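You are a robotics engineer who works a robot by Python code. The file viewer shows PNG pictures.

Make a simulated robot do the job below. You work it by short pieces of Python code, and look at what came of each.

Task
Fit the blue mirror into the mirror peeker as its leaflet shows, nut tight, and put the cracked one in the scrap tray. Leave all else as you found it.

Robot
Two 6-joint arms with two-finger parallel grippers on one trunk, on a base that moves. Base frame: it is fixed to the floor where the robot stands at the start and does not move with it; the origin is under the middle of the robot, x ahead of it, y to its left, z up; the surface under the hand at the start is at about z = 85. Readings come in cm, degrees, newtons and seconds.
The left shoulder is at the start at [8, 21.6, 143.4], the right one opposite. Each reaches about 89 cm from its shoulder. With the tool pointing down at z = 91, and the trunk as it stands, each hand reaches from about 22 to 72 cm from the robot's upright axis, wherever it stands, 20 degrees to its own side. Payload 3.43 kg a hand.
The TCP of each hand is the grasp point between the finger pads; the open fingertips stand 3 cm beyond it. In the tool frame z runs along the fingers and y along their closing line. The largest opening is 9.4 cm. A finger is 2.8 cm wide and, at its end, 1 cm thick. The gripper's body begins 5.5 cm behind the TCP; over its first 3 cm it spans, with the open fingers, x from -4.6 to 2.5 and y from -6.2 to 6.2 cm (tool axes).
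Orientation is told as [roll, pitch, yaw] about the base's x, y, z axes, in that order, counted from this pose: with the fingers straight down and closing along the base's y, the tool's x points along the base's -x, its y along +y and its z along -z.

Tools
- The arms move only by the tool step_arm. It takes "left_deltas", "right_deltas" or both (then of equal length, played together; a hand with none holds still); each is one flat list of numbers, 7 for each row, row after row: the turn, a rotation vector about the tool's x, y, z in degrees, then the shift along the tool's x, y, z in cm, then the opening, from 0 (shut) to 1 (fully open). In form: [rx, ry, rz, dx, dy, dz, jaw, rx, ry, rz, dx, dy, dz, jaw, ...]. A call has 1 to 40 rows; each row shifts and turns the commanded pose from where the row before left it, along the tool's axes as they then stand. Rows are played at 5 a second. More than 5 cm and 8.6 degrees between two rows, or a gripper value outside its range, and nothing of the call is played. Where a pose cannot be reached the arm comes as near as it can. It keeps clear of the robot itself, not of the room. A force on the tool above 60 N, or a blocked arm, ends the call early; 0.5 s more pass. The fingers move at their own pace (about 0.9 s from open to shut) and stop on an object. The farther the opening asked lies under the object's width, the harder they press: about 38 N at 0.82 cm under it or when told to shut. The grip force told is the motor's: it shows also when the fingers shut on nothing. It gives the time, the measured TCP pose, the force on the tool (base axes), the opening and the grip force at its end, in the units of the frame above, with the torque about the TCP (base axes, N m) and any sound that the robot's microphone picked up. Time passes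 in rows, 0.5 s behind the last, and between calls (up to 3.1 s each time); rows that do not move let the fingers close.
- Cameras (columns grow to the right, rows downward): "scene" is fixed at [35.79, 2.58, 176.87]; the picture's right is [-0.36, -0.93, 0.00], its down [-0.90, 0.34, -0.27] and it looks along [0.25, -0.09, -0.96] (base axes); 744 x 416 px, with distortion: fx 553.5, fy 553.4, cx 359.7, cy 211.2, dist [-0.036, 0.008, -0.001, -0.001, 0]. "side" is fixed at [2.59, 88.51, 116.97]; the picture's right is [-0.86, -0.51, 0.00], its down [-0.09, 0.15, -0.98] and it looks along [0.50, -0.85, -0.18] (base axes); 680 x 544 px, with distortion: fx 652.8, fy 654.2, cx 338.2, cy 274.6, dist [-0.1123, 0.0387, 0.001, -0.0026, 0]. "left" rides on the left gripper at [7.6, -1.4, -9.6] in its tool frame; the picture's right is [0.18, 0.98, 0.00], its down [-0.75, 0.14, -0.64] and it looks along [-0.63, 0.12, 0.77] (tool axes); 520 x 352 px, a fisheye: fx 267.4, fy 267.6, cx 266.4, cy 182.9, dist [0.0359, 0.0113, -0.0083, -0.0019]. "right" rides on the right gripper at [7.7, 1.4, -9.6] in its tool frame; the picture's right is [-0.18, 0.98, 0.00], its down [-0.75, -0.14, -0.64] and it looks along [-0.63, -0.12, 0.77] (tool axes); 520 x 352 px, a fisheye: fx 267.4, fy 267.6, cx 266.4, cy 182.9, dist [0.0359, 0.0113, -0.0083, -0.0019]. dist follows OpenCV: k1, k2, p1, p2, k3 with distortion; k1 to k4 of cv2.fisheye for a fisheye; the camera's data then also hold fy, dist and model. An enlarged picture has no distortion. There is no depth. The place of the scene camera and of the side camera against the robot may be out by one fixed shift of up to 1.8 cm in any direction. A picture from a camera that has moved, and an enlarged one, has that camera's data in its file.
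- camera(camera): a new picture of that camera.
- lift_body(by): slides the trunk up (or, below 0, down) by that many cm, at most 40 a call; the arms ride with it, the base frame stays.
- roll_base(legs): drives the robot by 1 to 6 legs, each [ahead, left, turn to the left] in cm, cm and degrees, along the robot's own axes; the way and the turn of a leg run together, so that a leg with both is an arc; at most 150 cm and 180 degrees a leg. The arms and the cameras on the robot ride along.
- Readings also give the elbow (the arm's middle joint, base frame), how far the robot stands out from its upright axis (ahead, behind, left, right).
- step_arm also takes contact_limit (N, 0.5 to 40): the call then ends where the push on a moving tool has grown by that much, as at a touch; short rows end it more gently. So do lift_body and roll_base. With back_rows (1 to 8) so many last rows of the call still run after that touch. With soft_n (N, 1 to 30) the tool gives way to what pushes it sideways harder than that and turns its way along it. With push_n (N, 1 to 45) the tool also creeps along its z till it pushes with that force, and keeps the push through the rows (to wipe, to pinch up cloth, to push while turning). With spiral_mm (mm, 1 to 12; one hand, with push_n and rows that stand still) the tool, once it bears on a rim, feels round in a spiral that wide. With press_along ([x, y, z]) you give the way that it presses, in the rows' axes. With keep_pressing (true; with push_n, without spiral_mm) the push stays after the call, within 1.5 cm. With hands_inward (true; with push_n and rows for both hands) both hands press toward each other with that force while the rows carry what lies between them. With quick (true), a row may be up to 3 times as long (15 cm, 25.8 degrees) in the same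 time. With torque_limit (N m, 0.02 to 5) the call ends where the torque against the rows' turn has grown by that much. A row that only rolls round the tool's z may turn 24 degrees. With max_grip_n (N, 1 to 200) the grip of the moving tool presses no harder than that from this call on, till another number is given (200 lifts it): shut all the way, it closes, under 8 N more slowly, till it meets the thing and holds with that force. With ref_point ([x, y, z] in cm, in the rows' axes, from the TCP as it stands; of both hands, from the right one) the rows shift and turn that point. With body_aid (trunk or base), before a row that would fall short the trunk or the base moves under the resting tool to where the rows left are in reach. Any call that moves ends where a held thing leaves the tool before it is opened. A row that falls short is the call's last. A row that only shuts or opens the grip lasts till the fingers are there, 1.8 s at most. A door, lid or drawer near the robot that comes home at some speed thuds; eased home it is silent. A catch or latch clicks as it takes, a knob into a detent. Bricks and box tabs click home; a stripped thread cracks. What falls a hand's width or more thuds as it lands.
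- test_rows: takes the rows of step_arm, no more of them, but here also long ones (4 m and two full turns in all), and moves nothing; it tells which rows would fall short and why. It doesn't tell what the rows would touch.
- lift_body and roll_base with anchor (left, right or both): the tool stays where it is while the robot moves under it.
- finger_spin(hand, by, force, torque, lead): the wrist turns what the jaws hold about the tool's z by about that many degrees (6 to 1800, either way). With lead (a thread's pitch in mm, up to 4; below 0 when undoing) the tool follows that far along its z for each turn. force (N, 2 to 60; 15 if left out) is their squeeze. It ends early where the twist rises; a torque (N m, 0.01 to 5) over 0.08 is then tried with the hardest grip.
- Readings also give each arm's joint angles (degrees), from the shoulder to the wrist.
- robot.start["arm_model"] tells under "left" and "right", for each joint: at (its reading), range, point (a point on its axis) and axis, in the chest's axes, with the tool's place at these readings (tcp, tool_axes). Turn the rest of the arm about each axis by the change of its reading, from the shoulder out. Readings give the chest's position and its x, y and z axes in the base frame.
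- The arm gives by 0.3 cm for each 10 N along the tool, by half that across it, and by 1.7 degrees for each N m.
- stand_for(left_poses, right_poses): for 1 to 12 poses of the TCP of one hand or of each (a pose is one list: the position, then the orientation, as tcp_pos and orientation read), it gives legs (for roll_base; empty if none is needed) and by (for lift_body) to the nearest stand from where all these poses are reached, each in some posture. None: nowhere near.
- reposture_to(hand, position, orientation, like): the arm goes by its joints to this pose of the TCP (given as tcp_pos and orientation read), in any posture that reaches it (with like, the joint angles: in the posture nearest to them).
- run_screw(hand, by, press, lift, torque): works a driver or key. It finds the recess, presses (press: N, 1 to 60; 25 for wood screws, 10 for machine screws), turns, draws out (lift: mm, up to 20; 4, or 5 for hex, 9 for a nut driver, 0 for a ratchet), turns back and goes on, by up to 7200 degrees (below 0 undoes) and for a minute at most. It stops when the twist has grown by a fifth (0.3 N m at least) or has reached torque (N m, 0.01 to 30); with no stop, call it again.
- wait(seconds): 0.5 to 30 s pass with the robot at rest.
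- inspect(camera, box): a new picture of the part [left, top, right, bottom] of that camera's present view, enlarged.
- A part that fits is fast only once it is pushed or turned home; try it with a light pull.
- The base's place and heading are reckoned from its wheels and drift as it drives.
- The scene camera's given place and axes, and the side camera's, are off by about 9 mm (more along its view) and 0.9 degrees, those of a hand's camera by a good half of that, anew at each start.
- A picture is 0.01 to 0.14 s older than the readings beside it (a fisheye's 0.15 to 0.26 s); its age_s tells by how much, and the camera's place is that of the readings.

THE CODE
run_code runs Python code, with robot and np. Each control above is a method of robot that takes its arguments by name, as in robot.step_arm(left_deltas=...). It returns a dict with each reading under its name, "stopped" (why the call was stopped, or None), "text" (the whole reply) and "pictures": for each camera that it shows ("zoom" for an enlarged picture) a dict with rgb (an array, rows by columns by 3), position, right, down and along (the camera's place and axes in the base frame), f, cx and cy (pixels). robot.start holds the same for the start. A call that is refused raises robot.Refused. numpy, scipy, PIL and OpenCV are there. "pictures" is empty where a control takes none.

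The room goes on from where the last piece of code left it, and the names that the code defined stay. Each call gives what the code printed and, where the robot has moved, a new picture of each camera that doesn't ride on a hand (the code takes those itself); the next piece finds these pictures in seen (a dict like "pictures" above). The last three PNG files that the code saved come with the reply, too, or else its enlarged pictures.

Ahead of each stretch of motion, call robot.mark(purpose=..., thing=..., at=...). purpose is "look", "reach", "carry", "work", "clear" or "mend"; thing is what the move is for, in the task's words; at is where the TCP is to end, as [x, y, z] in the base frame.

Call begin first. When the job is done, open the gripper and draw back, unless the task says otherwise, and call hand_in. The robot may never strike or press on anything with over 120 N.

Request:
begin()

```text
The code runs in /workdir/runs/start0.
time_s: 0.0
left_tcp_pos: [54.57, 3.89, 101.13]
left_orientation: [0.0, 0.0, 0.0]
left_wrist_force: [0.3, -0.5, -0.2]
left_ft_torque: [0.0, 0.02, -0.01]
left_gripper_width: 9.4
left_finger_force: 0.0
left_joint angles: [-20.8, 26.1, 0.0, 87.3, 0.0, -113.4, 20.8]
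left_elbow: [25.85, 14.69, 112.34]
right_tcp_pos: [44.84, -45.37, 98.34]
right_orientation: [0.0, -0.1, -0.1]
right_wrist_force: [-0.2, 0.2, -0.7]
right_ft_torque: [0.0, -0.01, -0.01]
right_gripper_width: 9.4
right_finger_force: 0.0
right_joint angles: [32.8, 15.6, 0.0, 98.1, 0.0, -113.8, -32.8]
right_elbow: [19.18, -28.95, 109.16]
trunk travel left (down, up): [-76.5, 7.5]
robot x, y, heading: [0.17, 0.04, -0.2]
stands out: [59.7, 33.2, 30.6, 51.6]
chest position: [0.04, -0.1, 143.4]
chest axes: [[1.0, 0.0, -0.0002], [0.0, 1.0, 0.0001], [0.0002, -0.0001, 1.0]]
at 0 s; pictures: scene, side
```

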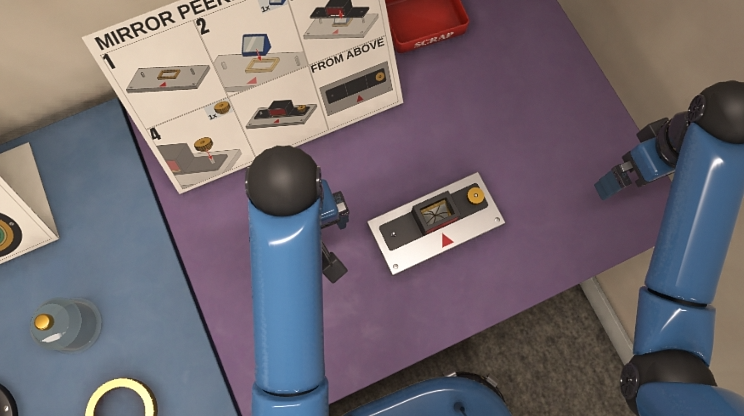

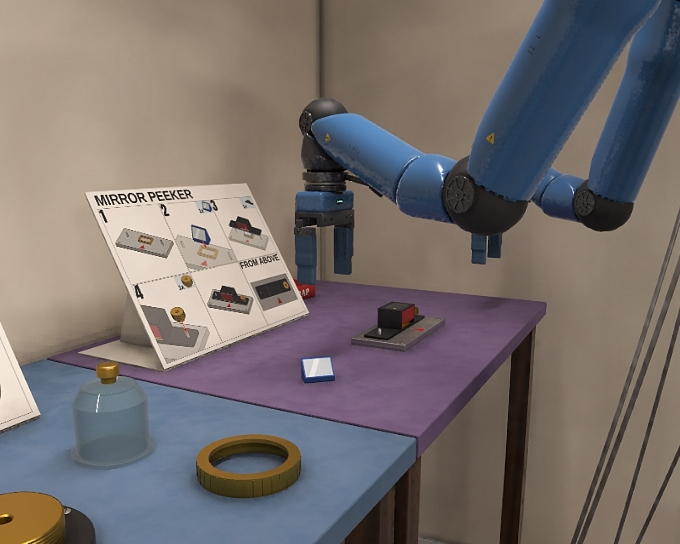

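```python
from PIL import Image
def save(p,name):
    Image.fromarray(p['rgb']).save(name)
print(robot.start.keys())
for k,v in robot.start['pictures'].items(): print(k,{a:b for a,b in v.items() if a!='rgb'})
r=robot.inspect(camera='scene',box=[80,0,250,130]); save(r['pictures']['zoom'],'a.png'); print(r['text'])
r=robot.inspect(camera='scene',box=[240,0,410,130]); save(r['pictures']['zoom'],'b.png')
r=robot.inspect(camera='scene',box=[360,160,520,280]); save(r['pictures']['zoom'],'c.png')
print({a:b for a,b in r['pictures']['zoom'].items() if a!='rgb'}, r['pictures']['zoom']['rgb'].shape)
```

```text
dict_keys(['stopped', 'text', 'time_s', 'left_tcp_pos', 'left_orientation', 'left_wrist_force', 'left_ft_torque', 'left_gripper_width', 'left_finger_force', 'left_joint angles', 'left_elbow', 'right_tcp_pos', 'right_orientation', 'right_wrist_force', 'right_ft_torque', 'right_gripper_width', 'right_finger_force', 'right_joint angles', 'right_elbow', 'trunk travel left (down, up)', 'robot x, y, heading', 'stands out', 'chest position', 'chest axes', 'pictures', 'arm_model'])
scene {'position': array([ 35.79,   2.58, 176.87]), 'right': array([-0.3572, -0.934 ,  0.    ]), 'down': array([-0.9006,  0.3444, -0.2653]), 'along': array([ 0.2478, -0.0948, -0.9642]), 'f': 553.5, 'cx': 359.7, 'cy': 211.2, 'fy': 553.4, 'dist': array([-0.036,  0.008, -0.001, -0.001,  0.   ]), 'model': 'radial', 'age_s': 0.071}
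right {'position': array([ 37.3 , -43.86, 107.9 ]), 'right': array([1.860e-01, 9.825e-01, 8.000e-04]), 'down': array([ 0.7535, -0.1432,  0.6417]), 'along': array([ 0.6306, -0.1189, -0.767 ]), 'f': 267.4, 'cx': 266.4, 'cy': 182.9, 'fy': 267.6, 'dist': array([ 0.0359,  0.0113, -0.0083, -0.0019]), 'model': 'fisheye', 'age_s': 0.209}
left {'position': array([ 46.95,   2.41, 110.9 ]), 'right': array([-1.843e-01,  9.829e-01,  2.000e-04]), 'down': array([0.7541, 0.1413, 0.6414]), 'along': array([ 0.6304,  0.1183, -0.7672]), 'f': 267.4, 'cx': 266.4, 'cy': 182.9, 'fy': 267.6, 'dist': array([ 0.0359,  0.0113, -0.0083, -0.0019]), 'model': 'fisheye', 'age_s': 0.246}
side {'position': array([  2.59,  88.51, 116.97]), 'right': array([-0.862 , -0.5069,  0.    ]), 'down': array([-0.089 ,  0.1513, -0.9845]), 'along': array([ 0.4991, -0.8486, -0.1756]), 'f': 652.8, 'cx': 338.2, 'cy': 274.6, 'fy': 654.2, 'dist': array([-0.1123,  0.0387,  0.001 , -0.0026,  0.    ]), 'model': 'radial', 'age_s': 0.088}
3.15 times; it has an f, cx and cy of its own
{'position': array([ 35.79,   2.58, 176.87]), 'right': array([-0.3572, -0.934 ,  0.    ]), 'down': array([-0.9006,  0.3444, -0.2653]), 'along': array([ 0.2478, -0.0948, -0.9642]), 'f': 1914.7, 'cx': 92.7, 'cy': 177.4, 'age_s': 0.071} (417, 744, 3)
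at 0 s; pictures: a.png, b.png, c.png
```

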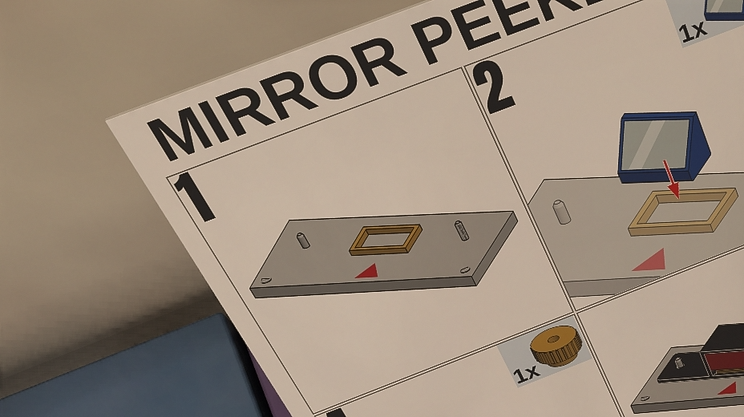

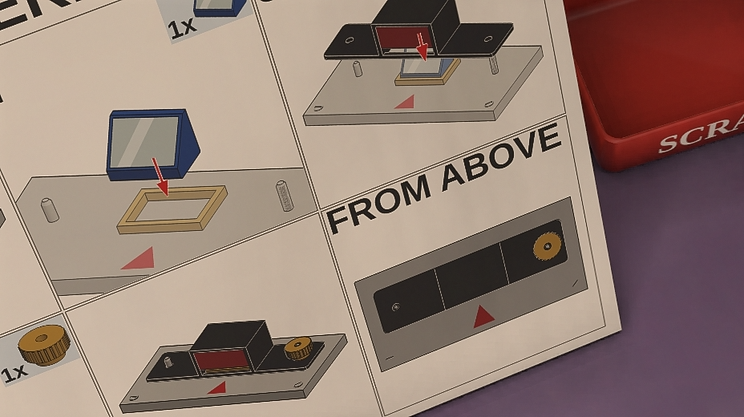

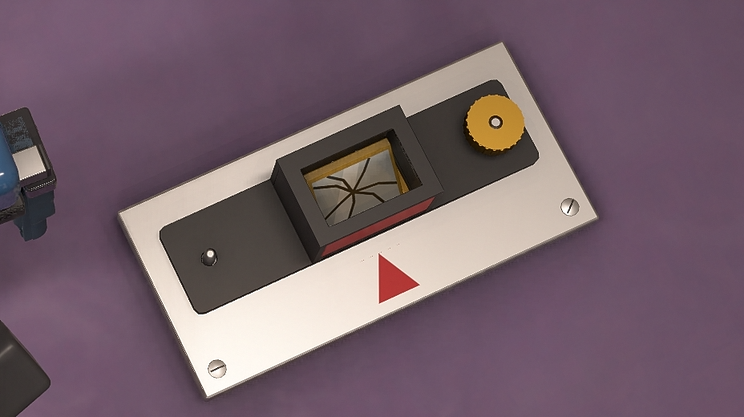

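```python
r=robot.inspect(camera='side',box=[85,180,315,370]); save(r['pictures']['zoom'],'a.png'); print(r['text'])
r=robot.inspect(camera='side',box=[340,280,453,370]); save(r['pictures']['zoom'],'b.png')
r=robot.inspect(camera='side',box=[280,335,360,400]); save(r['pictures']['zoom'],'c.png')
```

```text
2.83 times; it has an f, cx and cy of its own
at 0 s; pictures: a.png, b.png, c.png
```

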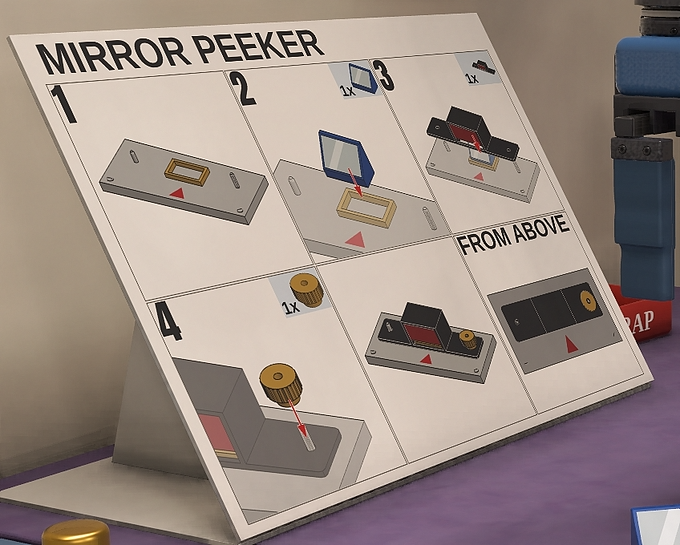

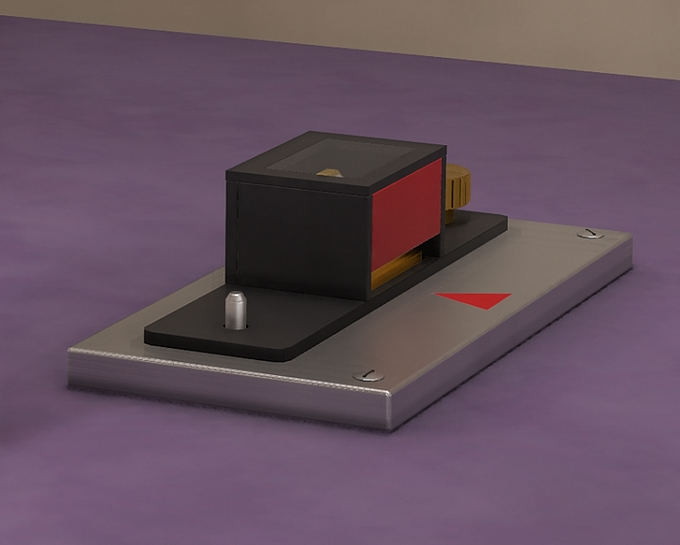

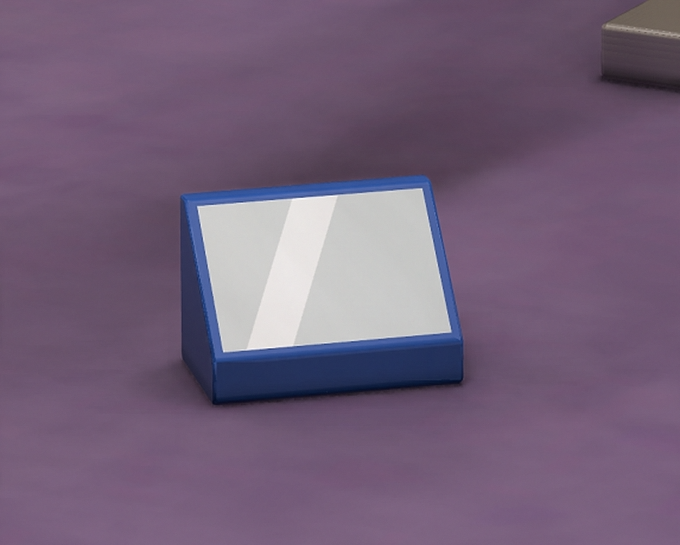

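```python
r=robot.camera(camera='left'); save(r['pictures']['left'],'a.png'); print(r['text'])
r=robot.camera(camera='right'); save(r['pictures']['right'],'b.png')
r=robot.inspect(camera='scene',box=[130,85,330,200]); save(r['pictures']['zoom'],'c.png')
print(robot.start['arm_model'])
```

```text
taken
{'left': {'at': [-20.78, 26.07, 0.0, 87.3, 0.0, -113.38, 20.78], 'range': [[-107.0, 107.0], [-66.0, 124.0], [0.0, 0.0], [2.0, 147.0], [-164.0, 164.0], [-115.0, 115.0], [-172.0, 172.0]], 'point': [[7.96, 21.58, 10.21], [7.97, 21.58, 0.02], [12.44, 19.88, -9.74], [25.98, 14.74, -30.9], [36.07, 10.91, -30.26], [54.6, 3.88, -21.69], [54.6, 3.88, -28.69]], 'axis': [[-0.0002, 0.0001, 1.0], [-0.3547, -0.935, 0.0], [0.0, 0.0, 0.0], [-0.3547, -0.935, 0.0], [-0.8581, 0.3256, -0.397], [-0.3547, -0.935, 0.0], [-0.0002, 0.0, 1.0]], 'slides': [False, False, False, False, False, False, False], 'tcp': [54.6, 3.88, -42.19], 'tool_axes': [[-1.0, 0.0, -0.0002], [0.0, 1.0, 0.0], [0.0002, 0.0, -1.0]]}, 'right': {'at': [32.82, 15.61, 0.0, 98.14, 0.0, -113.76, -32.82], 'range': [[-107.0, 107.0], [-66.0, 124.0], [0.0, 0.0], [2.0, 147.0], [-164.0, 164.0], [-115.0, 115.0], [-172.0, 172.0]], 'point': [[7.96, -21.55, 10.21], [7.97, -21.55, 0.02], [10.43, -23.14, -10.45], [19.17, -28.77, -33.88], [28.24, -34.62, -33.17], [44.84, -45.33, -24.47], [44.85, -45.33, -31.47]], 'axis': [[0.0002, -0.0001, -1.0], [-0.542, -0.8404, -0.0001], [0.0, 0.0, 0.0], [-0.542, -0.8404, -0.0001], [0.7691, -0.496, 0.403], [-0.542, -0.8404, 0.0], [0.0002, -0.0001, -1.0]], 'slides': [False, False, False, False, False, False, False], 'tcp': [44.85, -45.33, -44.97], 'tool_axes': [[-1.0, 0.0, -0.0002], [0.0, 1.0, -0.0001], [0.0002, -0.0001, -1.0]]}}
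at 0 s; pictures: a.png, b.png, c.png
```

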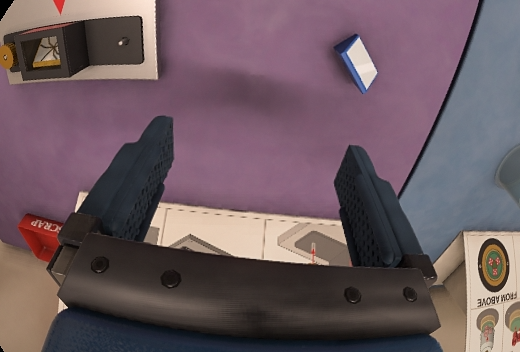

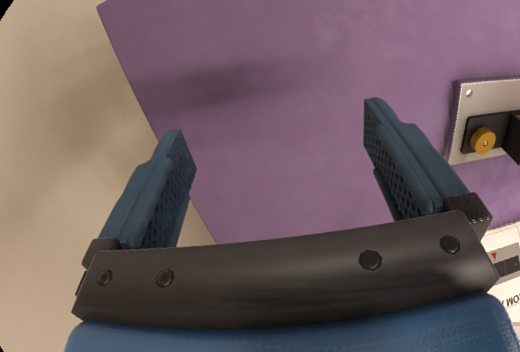

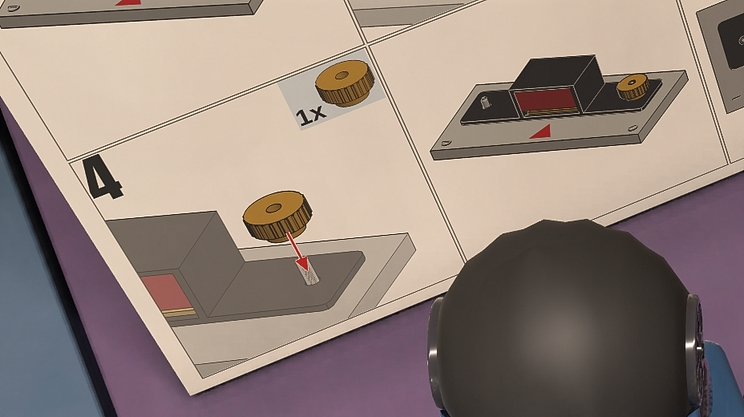

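```python
import cv2
from scipy.spatial.transform import Rotation as Rot
def ray(p,u,v):
    f=p['f']; fy=p.get('fy',f); K=np.array([[f,0,p['cx']],[0,fy,p['cy']],[0,0,1.]])
    pt=np.array([[[u,v]]],float)
    m=p.get('model')
    if m=='fisheye': x,y=cv2.fisheye.undistortPoints(pt,K,np.array(p['dist'],float))[0,0]
    elif m=='radial': x,y=cv2.undistortPoints(pt,K,np.array(p['dist'],float))[0,0]
    else: x,y=(u-p['cx'])/f,(v-p['cy'])/fy
    d=x*np.array(p['right'])+y*np.array(p['down'])+np.array(p['along'])
    return np.array(p['position'],float),d/np.linalg.norm(d)
def onz(p,u,v,z):
    o,d=ray(p,u,v); return o+d*(z-o[2])/d[2]
def proj(p,X):
    X=np.atleast_2d(np.array(X,float))-p['position']
    c=np.stack([X@p['right'],X@p['down'],X@p['along']],1)
    f=p['f']; fy=p.get('fy',f); K=np.array([[f,0,p['cx']],[0,fy,p['cy']],[0,0,1.]])
    m=p.get('model')
    if m=='fisheye': return cv2.fisheye.projectPoints(c[None],np.zeros(3),np.zeros(3),K,np.array(p['dist'],float))[0][0]
    if m=='radial': return cv2.projectPoints(c,np.zeros(3),np.zeros(3),K,np.array(p['dist'],float))[0][:,0]
    return np.stack([f*c[:,0]/c[:,2]+p['cx'],fy*c[:,1]/c[:,2]+p['cy']],1)
def tri(*obs):
    A=np.zeros((3,3));b=np.zeros(3);rs=[]
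    for p,u,v in obs:
        o,d=ray(p,u,v);M=np.eye(3)-np.outer(d,d);A+=M;b+=M@o;rs.append((o,M))
    X=np.linalg.solve(A,b)
    return X.round(2),[round(float(np.linalg.norm(M@(X-o))),2) for o,M in rs]
def zoom(cam,box,name=None):
    p=robot.inspect(camera=cam,box=box)['pictures']['zoom']
    if name: save(p,name)
    return p
Z={}
Z['L0']=zoom('left',[0,0,170,110],'a.png')
Z['R0']=zoom('right',[410,65,520,175],'b.png')
Z['Lm']=zoom('left',[315,25,400,100],'c.png')
```

```text
at 0 s; pictures: a.png, b.png, c.png
```

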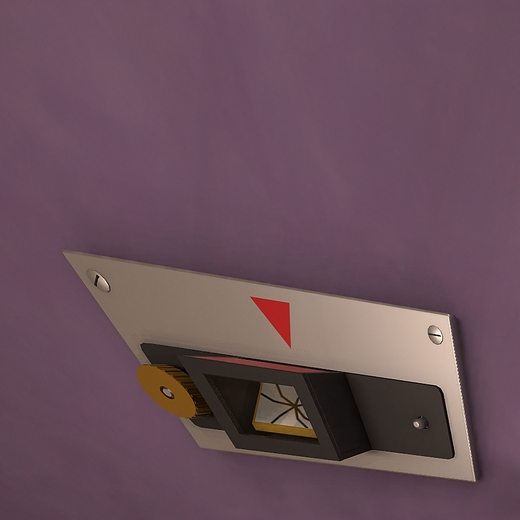

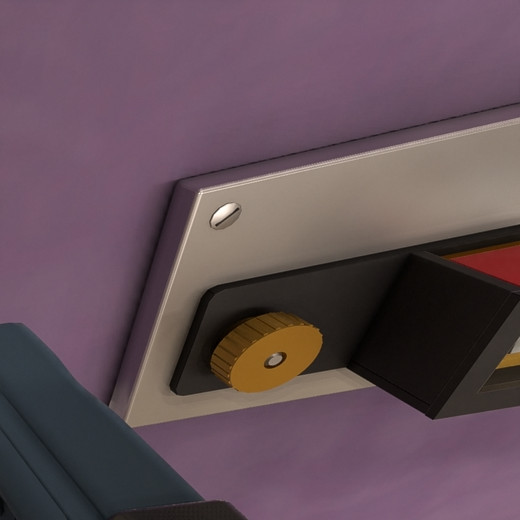

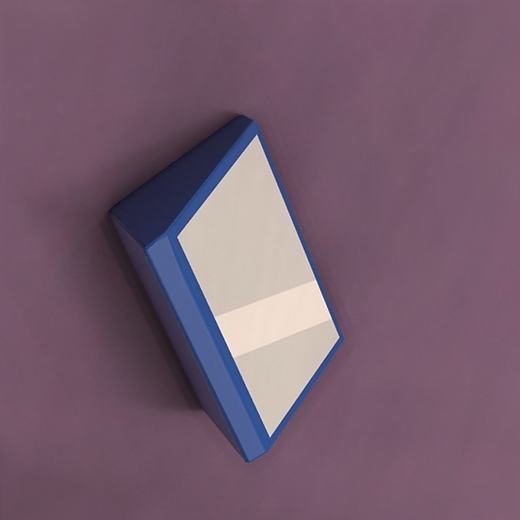

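```python
Z['S0']=zoom('scene',[360,160,520,280])
Z['S1']=zoom('scene',[400,180,500,245],'a.png')
Z['D0']=zoom('side',[340,280,453,370])
Z['Dm']=zoom('side',[280,335,360,400])
Z['T']=zoom('scene',[360,0,500,70],'b.png')
Z['lf']=zoom('scene',[190,15,300,100],'c.png')
S,D,L,R=Z['S0'],Z['D0'],Z['L0'],Z['R0']
print('screw R',tri((S,570,207),(D,590,233),(L,98,281),(R,225,215)), tri((L,98,281),(R,225,215)),tri((S,570,207),(D,590,233)))
print('screw L',tri((S,217,368),(D,369,376),(L,435,335)),tri((S,217,368),(D,369,376)),tri((S,217,368),(L,435,335)))
print('stud',tri((S,496,122),(L,167,392),(R,275,360)),tri((L,167,392),(R,275,360)))
print('pin',tri((S,210,253),(D,235,293),(L,417,425)))
print('corner FR',tri((S,598,216),(D,632,234),(L,63,251),(R,199,191)),tri((L,63,251),(R,199,191)))
print('corner FL',tri((S,206,397),(D,389,393),(L,449,314)))
print('corner BL',tri((S,118,212),(D,68,350),(L,476,480)))
print('corner BR',tri((S,502,42),(R,129,426)))
```

```text
screw R (array([ 48.21, -26.64,  86.89]), [1.21, 0.46, 0.36, 1.17]) (array([ 47.9 , -26.06,  86.97]), [0.68, 0.68]) (array([ 48.86, -27.77,  86.24]), [0.52, 0.52])
screw L (array([47.59, -8.46, 86.37]), [0.53, 0.35, 0.28]) (array([47.74, -8.65, 86.34]), [0.41, 0.41]) (array([47.73, -8.32, 86.59]), [0.38, 0.38])
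stud (array([ 53.06, -24.35,  89.04]), [1.16, 0.22, 1.16]) (array([ 52.63, -23.81,  88.9 ]), [0.56, 0.56])
pin (array([ 52.68, -10.06,  87.69]), [0.52, 0.37, 0.3])
corner FR (array([ 47.27, -27.73,  86.76]), [1.29, 0.52, 0.37, 1.18]) (array([ 46.97, -27.1 ,  86.82]), [0.67, 0.67])
corner FL (array([46.47, -7.44, 86.31]), [0.55, 0.32, 0.3])
corner BL (array([56.42, -6.84, 86.22]), [0.57, 0.35, 0.36])
corner BR (array([ 56.93, -26.93,  87.25]), [1.26, 1.26])
at 0 s; pictures: a.png, b.png, c.png
```

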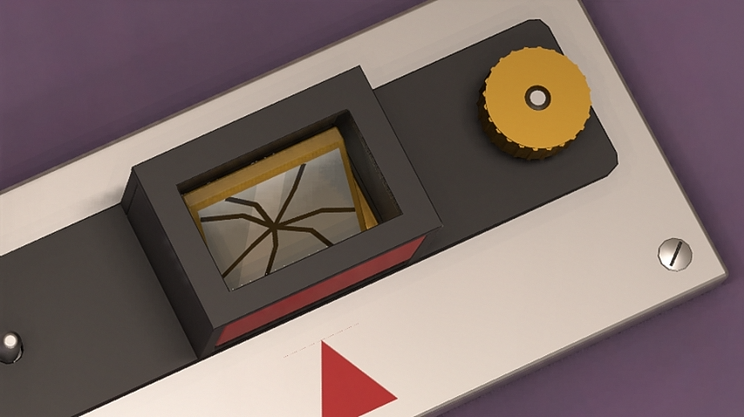

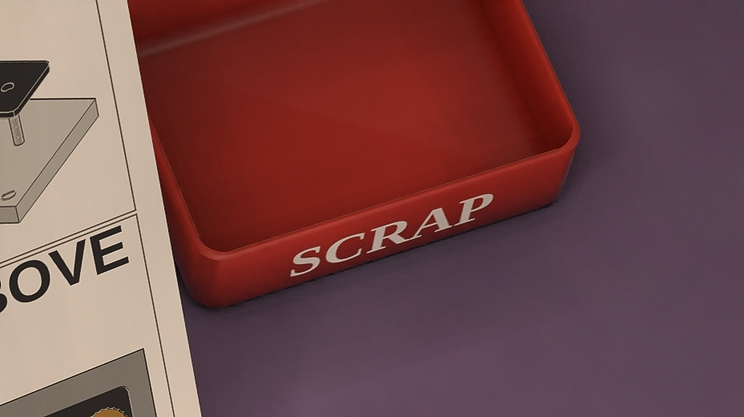

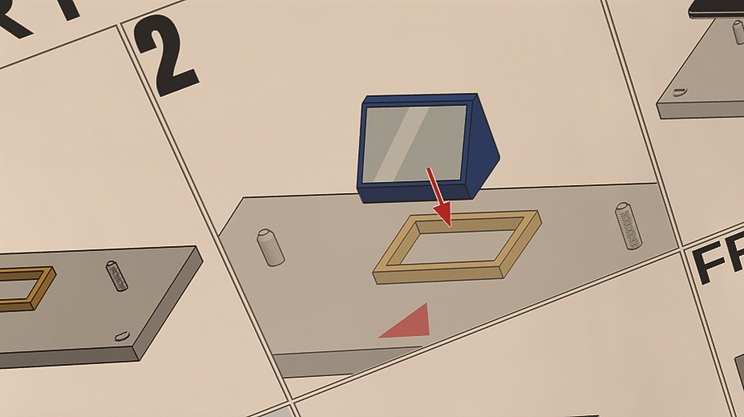

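```python
T=Z['T']
for n,(u,v),z in [('tray FL top',(200,255),88),('tray FR top',(580,140),88),('tray FL bot',(200,310),85),('tray FR bot',(560,200),85),('tray back inner',(230,28),85.3)]:
    print(n,onz(T,u,v,z).round(1))
sc=robot.start['pictures']['scene']; sd=robot.start['pictures']['side']; lf=robot.start['pictures']['left']; rt=robot.start['pictures']['right']
print('leaflet BR',tri((sc,403,102),(sd,310,314)),'BL',tri((sc,181,193),(sd,166,370)),'TL',tri((sc,82,37),(sd,85,192)))
print('leaflet TR', onz(sd,247,183,106.5))
Lm,Dm=Z['Lm'],Z['Dm']
print('mirror glass', tri((Lm,178,237),(Dm,423,189)),tri((Lm,257,135),(Dm,452,332)),tri((Lm,270,437),(Dm,198,207)),tri((Lm,339,337),(Dm,224,351)))
for uv in [(597,277),(553,0),(665,245)]: print(onz(sc,*uv,85).round(1))
Z['Dt']=zoom('side',[280,260,340,320],'a.png')
Z['Lt']=zoom('left',[0,190,100,290],'b.png')
Z['lf']=zoom('side',[215,200,300,270],'c.png')
```

```text
tray FL top [ 85.8 -24.   88. ]
tray FR top [ 85.2 -38.1  88. ]
tray FL bot [ 85.4 -24.1  85. ]
tray FR bot [ 84.9 -37.8  85. ]
tray back inner [ 95.6 -29.3  85.3]
leaflet BR (array([ 74.9 , -21.41,  85.47]), [0.8, 0.8]) BL (array([72.9 , 21.03, 85.78]), [0.41, 0.41]) TL (array([ 87.79,  21.96, 112.33]), [0.43, 0.43])
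leaflet TR [ 180.72749225 -136.4993655   106.5       ]
mirror glass (array([50.24,  9.92, 88.26]), [0.02, 0.02]) (array([48.81, 11.29, 86.29]), [0.0, 0.0]) (array([53.01, 12.84, 88.28]), [0.0, 0.0]) (array([51.58, 14.21, 86.32]), [0.01, 0.01])
[ 34.4 -39.6  85. ]
[ 85.7 -56.8  85. ]
[ 35.1 -53.2  85. ]
at 0 s; pictures: a.png, b.png, c.png
```

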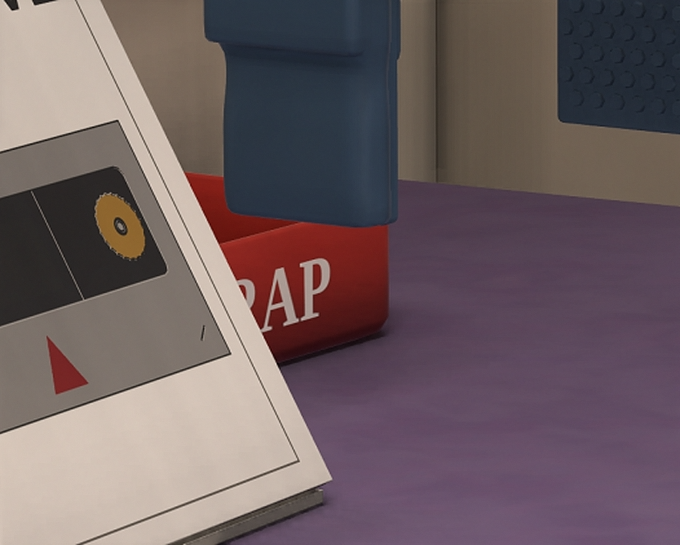

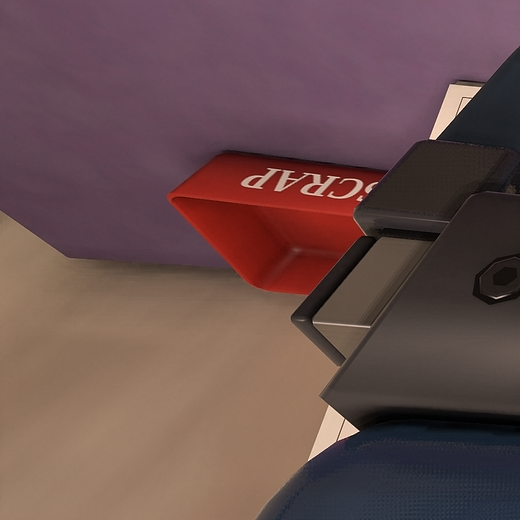

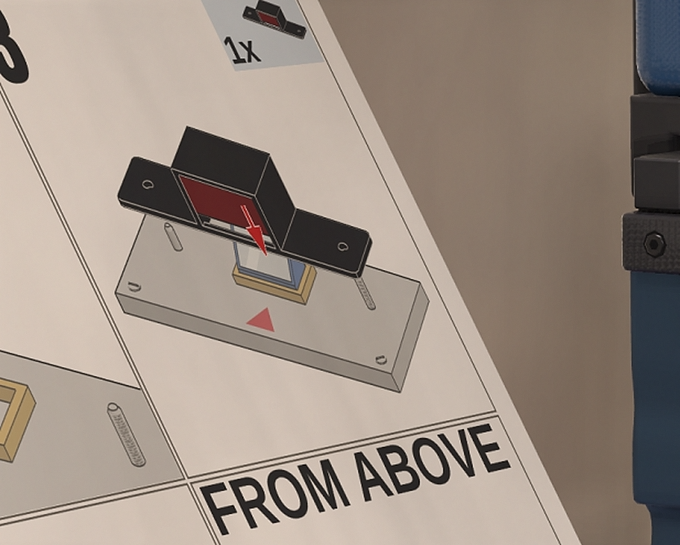

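```python
R0=np.diag([-1.,1,-1])
def Rof(o): return Rot.from_euler('xyz',o,degrees=True).as_matrix()@R0
def oof(R): return Rot.from_matrix(R@R0.T).as_euler('xyz',degrees=True)
print(Rof([0,-45,0])[:,2])
for pitch in [0,-20,-30,-45,-60]:
    for x in [88,90]:
        try:
            r=robot.stand_for(right_poses=[[x,-31,90,0,pitch,0]])
            print(pitch,x,r['text'])
        except Exception as e: print(e)
for uv in [(242,416),(125,100),(330,405),(597,277),(470,375),(440,376),(350,410),(495,385)]: print(uv,onz(sc,*uv,85).round(1),onz(sc,*uv,25).round(1))
Z['b']=zoom('scene',[320,260,660,416],'a.png')
Z['b2']=zoom('side',[340,290,680,544],'b.png')
```

```text
[ 0.70710678  0.         -0.70710678]
0 88 legs: [[15.0, -22.5, 0.0], [0.0, 0.0, 60.0]]
by: -10.0
0 90 legs: [[15.0, -22.5, 0.0], [0.0, 0.0, 60.0]]
by: -10.0
-20 88 legs: [[15.0, -15.0, 0.0], [0.0, 0.0, 15.0]]
by: -20.0
-20 90 legs: [[15.0, -15.0, 0.0], [0.0, 0.0, 15.0]]
by: -30.0
-30 88 legs: [[15.0, -15.0, 0.0]]
by: -30.0
-30 90 legs: [[15.0, -15.0, 0.0], [0.0, 0.0, 15.0]]
by: -20.0
-45 88 legs: [[15.0, -15.0, 0.0]]
by: -20.0
-45 90 legs: [[15.0, -15.0, 0.0]]
by: -30.0
-60 88 legs: [[15.0, -15.0, 0.0]]
by: -20.0
-60 90 legs: [[15.0, -15.0, 0.0]]
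by: -20.0
(242, 416) [34.8 22.7 85. ] [34.1 35.9 25. ]
(125, 100) [94.5 26.2 85. ] [132.9  41.6  25. ]
(330, 405) [31.4  9.2 85. ] [28.6 13.6 25. ]
(597, 277) [ 34.4 -39.6  85. ] [ 33.5 -67.1  25. ]
(470, 375) [ 27.7 -13.2  85. ] [ 22.4 -23.6  25. ]
(440, 376) [29.3 -8.7 85. ] [ 25. -16.  25.]
(350, 410) [29.6  6.6 85. ] [25.6  9.2 25. ]
(495, 385) [ 24.8 -16.3  85. ] [ 17.7 -28.7  25. ]
at 0 s; pictures: scene, side, a.png, b.png
```

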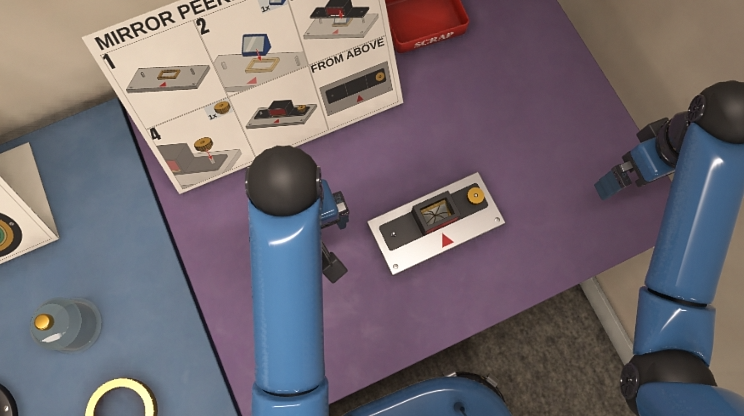

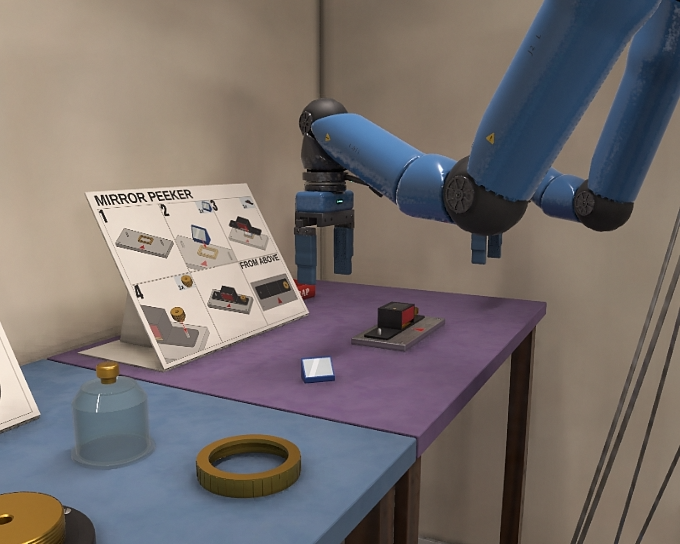

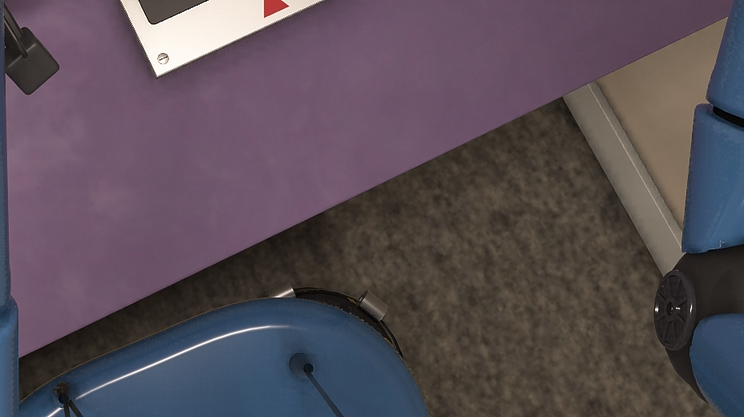

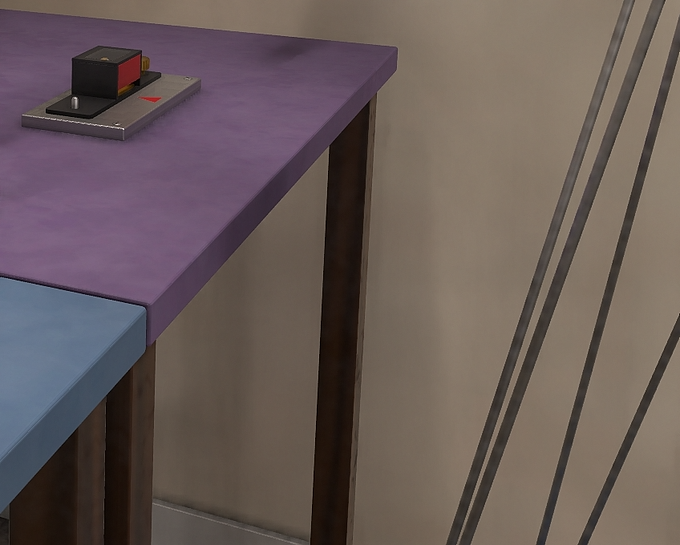

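```python
print('wall foot',onz(sc,582,288,0).round(1),onz(sc,625,365,0).round(1))
print('table corner L',onz(sd,417,437,85).round(1),'R',onz(sd,546,302,85).round(1))
# struts as planes from the side camera
for uv in [(580,530),(668,230),(612,540),(680,330),(640,540)]:
    o,d=ray(sd,*uv)
    print(uv,[(y,(o+d*(y-o[1])/d[1]).round(1).tolist()) for y in (10,0,-10)])
Z['Rf1']=zoom('right',[130,115,218,203],'a.png')
Z['Rf2']=zoom('right',[345,85,433,173],'b.png')
Z['Df']=zoom('side',[280,185,393,295],'c.png')
```

```text
wall foot [ 31.7 -72.4   0. ] [  5.3 -74.2   0. ]
table corner L [30.7 22.4 85. ] R [ 34.5 -59.5  85. ]
(580, 530) [(10, [13.2, 10.0, 71.2]), (0, [14.5, -0.0, 65.4]), (-10, [15.9, -10.0, 59.5])]
(668, 230) [(10, [6.5, 10.0, 109.6]), (0, [6.9, 0.0, 108.6]), (-10, [7.4, -10.0, 107.7])]
(612, 540) [(10, [9.2, 10.0, 70.9]), (0, [10.1, 0.0, 65.1]), (-10, [10.9, -10.0, 59.2])]
(680, 330) [(10, [4.3, 10.0, 98.5]), (0, [4.5, 0.0, 96.1]), (-10, [4.7, -10.0, 93.8])]
(640, 540) [(10, [6.0, 10.0, 71.8]), (0, [6.4, 0.0, 66.1]), (-10, [6.9, -10.0, 60.3])]
at 0 s; pictures: a.png, b.png, c.png
```

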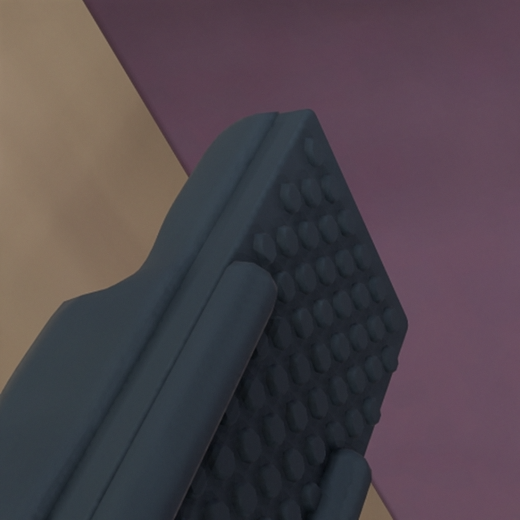

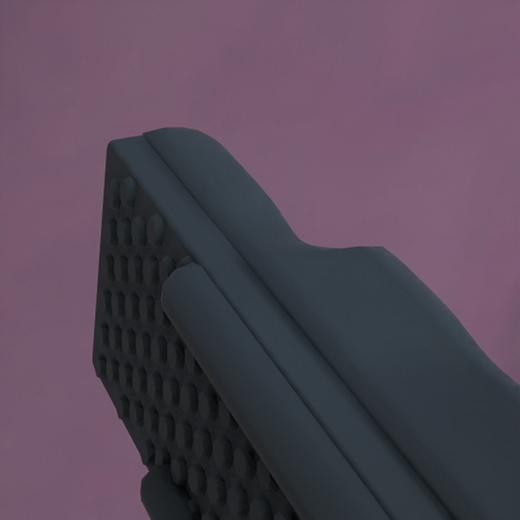

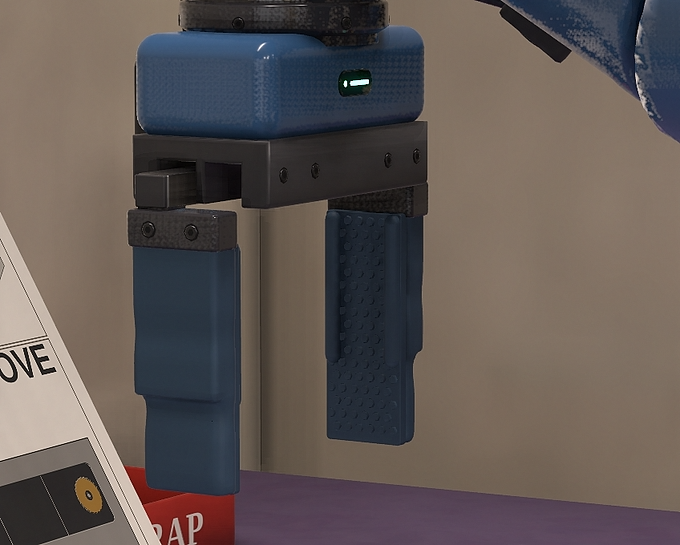

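```python
st=robot.start
def tool_cam(p,pos,ori):
    R=Rof(ori); q=dict(p)
    q['position']=R.T@(np.array(p['position'])-np.array(pos))
    for k in ('right','down','along'): q[k]=R.T@np.array(p[k])
    return q
def ony(p,u,v,y):
    o,d=ray(p,u,v); return o+d*(y-o[1])/d[1]
a=tool_cam(Z['Rf1'],st['right_tcp_pos'],st['right_orientation']); b=tool_cam(Z['Rf2'],st['right_tcp_pos'],st['right_orientation'])
print(a['position'])
print(ony(a,314,109,-4.7),ony(a,409,325,-4.7),ony(b,107,141,4.7),ony(b,93,370,4.7))
print(proj(a,[[1.4,-4.7,3],[-1.4,-4.7,3]]),proj(b,[[1.4,4.7,3],[-1.4,4.7,3]]))
Z['Lf1']=zoom('left',[120,100,208,188],'a.png')
Z['Lf2']=zoom('left',[315,130,403,218],'b.png')
a=tool_cam(Z['Lf1'],st['left_tcp_pos'],st['left_orientation']); b=tool_cam(Z['Lf2'],st['left_tcp_pos'],st['left_orientation'])
print(proj(a,[[1.4,-4.7,3],[-1.4,-4.7,3]]),proj(b,[[1.4,4.7,3],[-1.4,4.7,3]]))
```

```text
[ 7.52592713  1.49683792 -9.57314979]
[ 1.43622078 -4.7         3.86916333] [-1.5409242  -4.7         3.84073964] [2.97118092 4.7        0.4178409 ] [0.67195648 4.7        0.3946671 ]
[[294.00025219 151.89400567]
 [390.19252531 358.5345141 ]] [[ 27.37755962 189.0855572 ]
 [ 22.81967212 399.54319287]]
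[[387.0821598   88.5045065 ]
 [391.81392555 315.71712741]] [[216.68563736  60.55620306]
 [121.76355022 267.12476562]]
at 0 s; pictures: a.png, b.png
```

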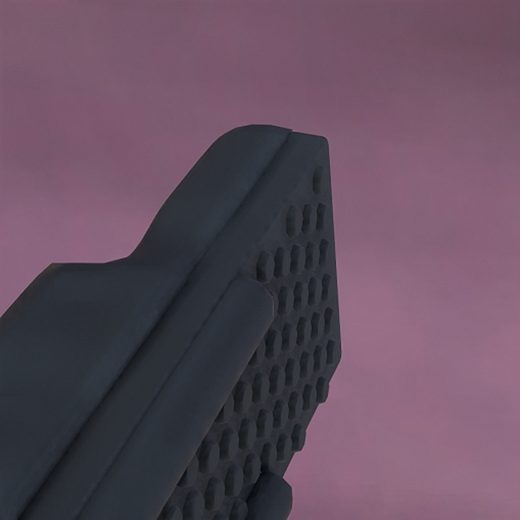

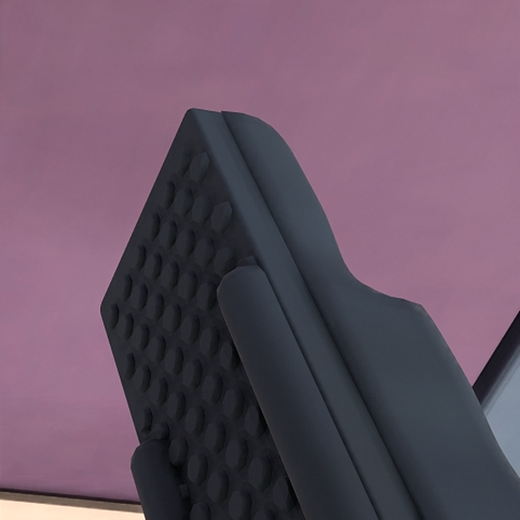

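```python
Z['scene0']=sc; Z['side0']=sd; Z['left0']=lf; Z['right0']=rt
robot.mark(purpose='reach',thing='mirror peeker',at=[67,-52,98.3])
r=robot.roll_base(legs=[[13.6,-16.2,10]])
print(r['text']); last=r
```

```text
time_s: 2.4
left_tcp_pos: [68.38, -1.79, 101.1]
left_orientation: [0.1, 0.1, 9.9]
left_wrist_force: [-1.0, 0.7, 0.5]
left_ft_torque: [0.03, -0.02, -0.03]
left_gripper_width: 9.4
left_finger_force: 0.1
left_joint angles: [-20.8, 26.1, 0.0, 87.3, 0.0, -113.4, 20.8]
left_elbow: [38.24, 3.92, 112.59]
right_tcp_pos: [67.36, -52.11, 98.19]
right_orientation: [0.1, 0.1, 10.0]
right_wrist_force: [0.3, -1.1, -0.3]
right_ft_torque: [0.03, 0.03, -0.03]
right_gripper_width: 9.4
right_finger_force: 0.0
right_joint angles: [32.8, 15.6, 0.0, 98.1, 0.0, -113.7, -32.8]
right_elbow: [39.11, -40.27, 109.52]
trunk travel left (down, up): [-76.5, 7.5]
robot x, y, heading: [15.22, -15.05, 9.7]
stands out: [59.8, 40.2, 36.4, 51.7]
chest position: [15.32, -15.1, 143.36]
chest axes: [[0.9851, 0.172, -0.0012], [-0.172, 0.9851, 0.0012], [0.0014, -0.0009, 1.0]]
at 2 s; pictures: scene, side
```

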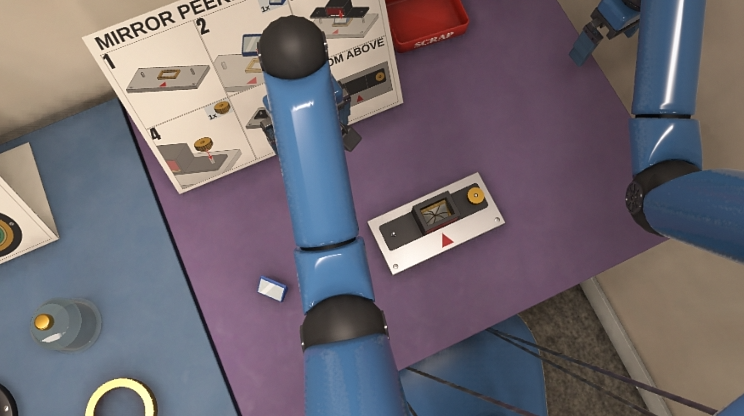

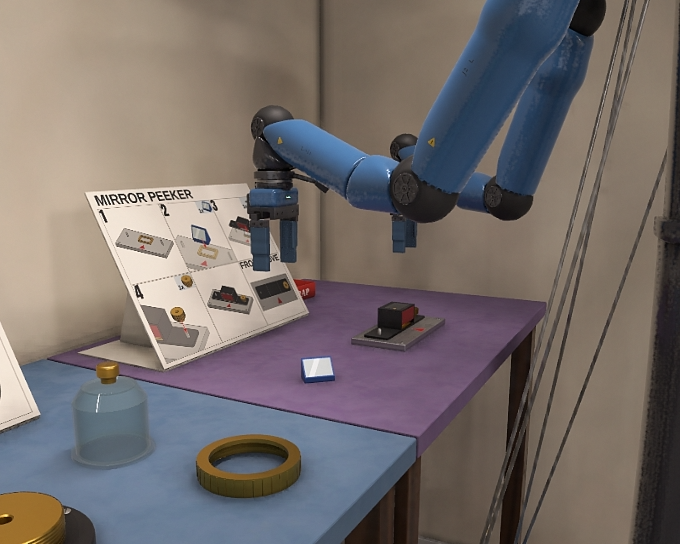

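```python
from scipy.spatial.transform import Slerp
CMD={h:(np.array(last[h+'_tcp_pos'],float),Rof(last[h+'_orientation'])) for h in ('left','right')}
CMD['left']=(CMD['left'][0],Rof([0,0,9.9])); CMD['right']=(CMD['right'][0],Rof([0,0,9.9]))
JAW={'left':1.0,'right':1.0}
def plan(hand,wps,n=None,vmax=3.6,wmax=7.0,smooth=2.0,start=None,jaw0=None):
    """wps: list of (pos, ori, jaw). One eased, corner-rounded path."""
    p0,Rr=start or CMD[hand]
    P=[np.array(p0,float)];Q=[Rr];J=[JAW[hand] if jaw0 is None else jaw0]
    for p,o,j in wps:
        P.append(np.array(p,float) if p is not None else P[-1]);Q.append(Q[-1] if o is None else (o if np.ndim(o)==2 else Rof(o)));J.append(J[-1] if j is None else j)
    P=np.array(P);RR=Rot.from_matrix(np.array(Q))
    seg=[max(np.linalg.norm(P[i+1]-P[i])/vmax,np.degrees((RR[i].inv()*RR[i+1]).magnitude())/wmax,1e-3) for i in range(len(P)-1)]
    s=np.r_[0,np.cumsum(seg)];tot=s[-1]
    if n is None: n=int(np.ceil(tot*1.25))+1
    t=np.linspace(0,1,n+1); a=0.2; vm=1/(1-a)
    e=np.where(t<a,vm*t*t/(2*a),np.where(t>1-a,1-vm*(1-t)**2/(2*a),vm*(t-a/2)))*tot
    e=np.clip(e,0,tot)
    def at(x):
        w=min(smooth/vmax,x,tot-x)
        xs=np.linspace(x-w,x+w,9)
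        return np.array([np.interp(xs,s,P[:,k]).mean() for k in range(3)])
    pp=[at(x) for x in e]; qq=Slerp(s,RR)(e).as_matrix(); jj=np.interp(e,s,J)
    rows=[]
    for i in range(n):
        rows.append(list(Rot.from_matrix(qq[i].T@qq[i+1]).as_rotvec(degrees=True))+list(qq[i].T@(pp[i+1]-pp[i]))+[float(np.clip(jj[i+1],0,1))])
    return np.array(rows),(P[-1],Q[-1]),J[-1]
def brief(r,hs=('left','right')):
    print('t',r['time_s'],'stopped',r['stopped'],'chest z',r['chest position'][2])
    for h in hs: print(' ',h,r[h+'_tcp_pos'],r[h+'_orientation'],'F',r[h+'_wrist_force'],'T',r[h+'_ft_torque'],'w',r[h+'_gripper_width'],'g',r[h+'_finger_force'],'q',r[h+'_joint angles'])
    for l in r['text'].split('\n'):
        if not l.startswith(('time_s','left_','right_','trunk','robot x','stands','chest')): print('  >',l)
def mk(left=None,right=None,n=None,**pk):
    W={h:w for h,w in (('left',left),('right',right)) if w}
    if n is None: n=max(len(plan(h,w,**pk)[0]) for h,w in W.items())
    return {h:plan(h,w,n=n,**pk) for h,w in W.items()}
def test(left=None,right=None,**pk):
    pl=mk(left,right,**pk)
    print(len(next(iter(pl.values()))[0]),'rows:',robot.test_rows(**{h+'_deltas':v[0].ravel().tolist() for h,v in pl.items()})['text'])
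def go(left=None,right=None,kw={},hold=0,**pk):
    global last
    pl=mk(left,right,**pk)
    args={h+'_deltas':np.vstack([v[0]]+[[0,0,0,0,0,0,v[2]]]*hold).ravel().tolist() for h,v in pl.items()}
    last=robot.step_arm(**args,**kw)
    for h,v in pl.items():
        CMD[h]=v[1];JAW[h]=v[2]
        if last['stopped']: sync(h)
    brief(last,list(pl)); return last
def sync(h): CMD[h]=(np.array(last[h+'_tcp_pos'],float),Rof(last[h+'_orientation']))
test(right=[([54,-26,96.5],[0,0,2],0.5),([52.7,-24,95],[0,0,2],0.5)])
for pt in (0,-15,-25):
    test(right=[([80,-33,97],[0,pt,2],0.5),([89.5,-31.5,95],[0,pt,2],0.5),([89.5,-31.5,89],[0,pt,2],0.5)])
test(left=[([52.5,-17,97],[0,0,2],0.8),([52.5,-17,91],[0,0,2],0.8)])
test(left=[([51,12,97],[0,0,-44],0.8),([51,12,89],[0,0,-44],0.8)])
Z['Sm']=zoom('scene',[240,262,304,316],'a.png')
```

```text
13 rows: right hand would fall short: row 4 (row 4: joint 5 at its end (1 is at the shoulder); short by 2.1 cm and 1.0 degrees; another posture of the arm reaches the last pose; with body_aid the robot looks for a place from which the rows are in reach)
15 rows: right hand would fall short: row 12, 13, 14, 15 (row 12: the arm is stretched; short by 0.5 cm and 0.0 degrees; the last pose is in reach with the trunk moved by -10.0 cm; with body_aid the robot looks for a place from which the rows are in reach)
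15 rows: every row is in reach
15 rows: every row is in reach
11 rows: every row is in reach
14 rows: left hand would fall short: row 4, 5, 7 (row 4: joint 5 at its end (1 is at the shoulder); short by 1.8 cm and 4.0 degrees; another posture of the arm reaches the last pose; with body_aid the robot looks for a place from which the rows are in reach)
at 2 s; pictures: scene, side, a.png
```

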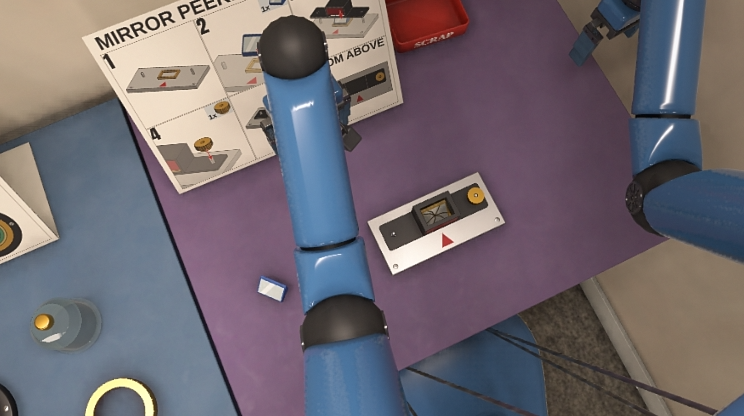

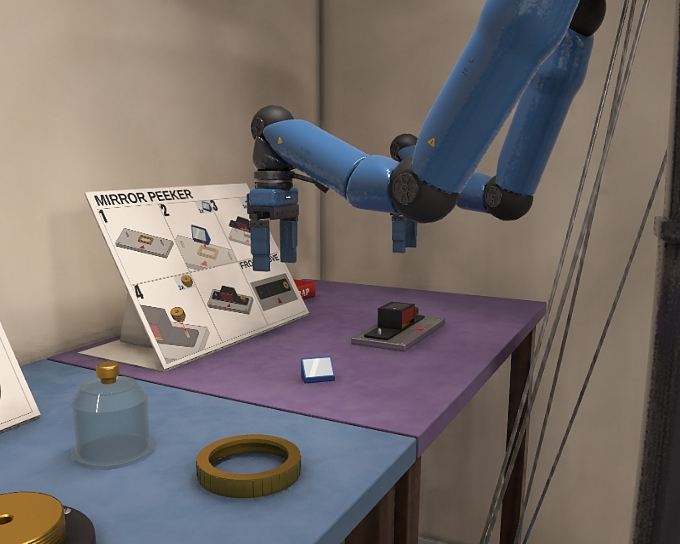

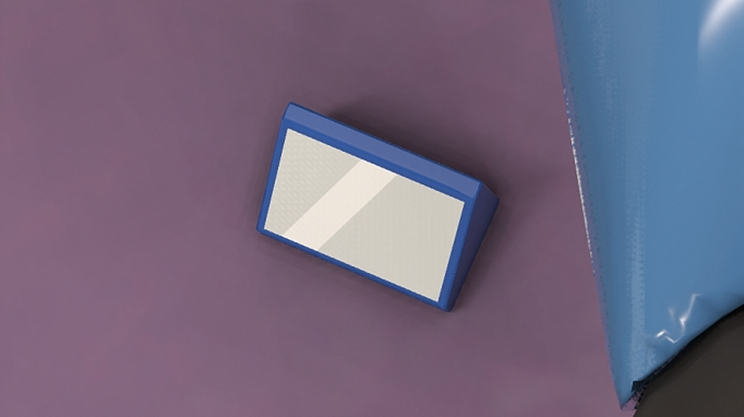

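```python
w=[([62,-42,96],[0,0,7],0.85),([54.5,-27.5,95.5],[0,0,2.5],0.55),([52.7,-24.2,94.8],[0,0,2],0.5)]
test(right=w)
robot.mark(purpose='reach',thing='nut',at=[52.7,-24.2,94.8])
go(right=w)
POSE={}
def shot(key,cam,box=None,name=None):
    p=zoom(cam,box,name) if box else robot.camera(camera=cam)['pictures'][cam]
    if name and not box: save(p,name)
    Z[key]=p
    if cam in ('left','right'): POSE[key]=(cam,np.array(last[cam+'_tcp_pos']),np.array(last[cam+'_orientation']),last[cam+'_gripper_width'],last['time_s'])
    return p
shot('R1','right',None,'a.png');
```

```text
13 rows: every row is in reach
t 5.5 stopped None chest z 143.35
  right [52.64, -24.05, 94.95] [0.0, -0.1, 2.1] F [-0.6, 0.0, 0.1] T [-0.02, -0.01, 0.02] w 4.71 g 0.1 q [-12.7, -10.3, 0.0, 122.2, 0.1, -112.0, 20.5]
  > right joints allow a turn about the tool's z of: [150.0, -190.0]
at 6 s; pictures: scene, side, a.png
```

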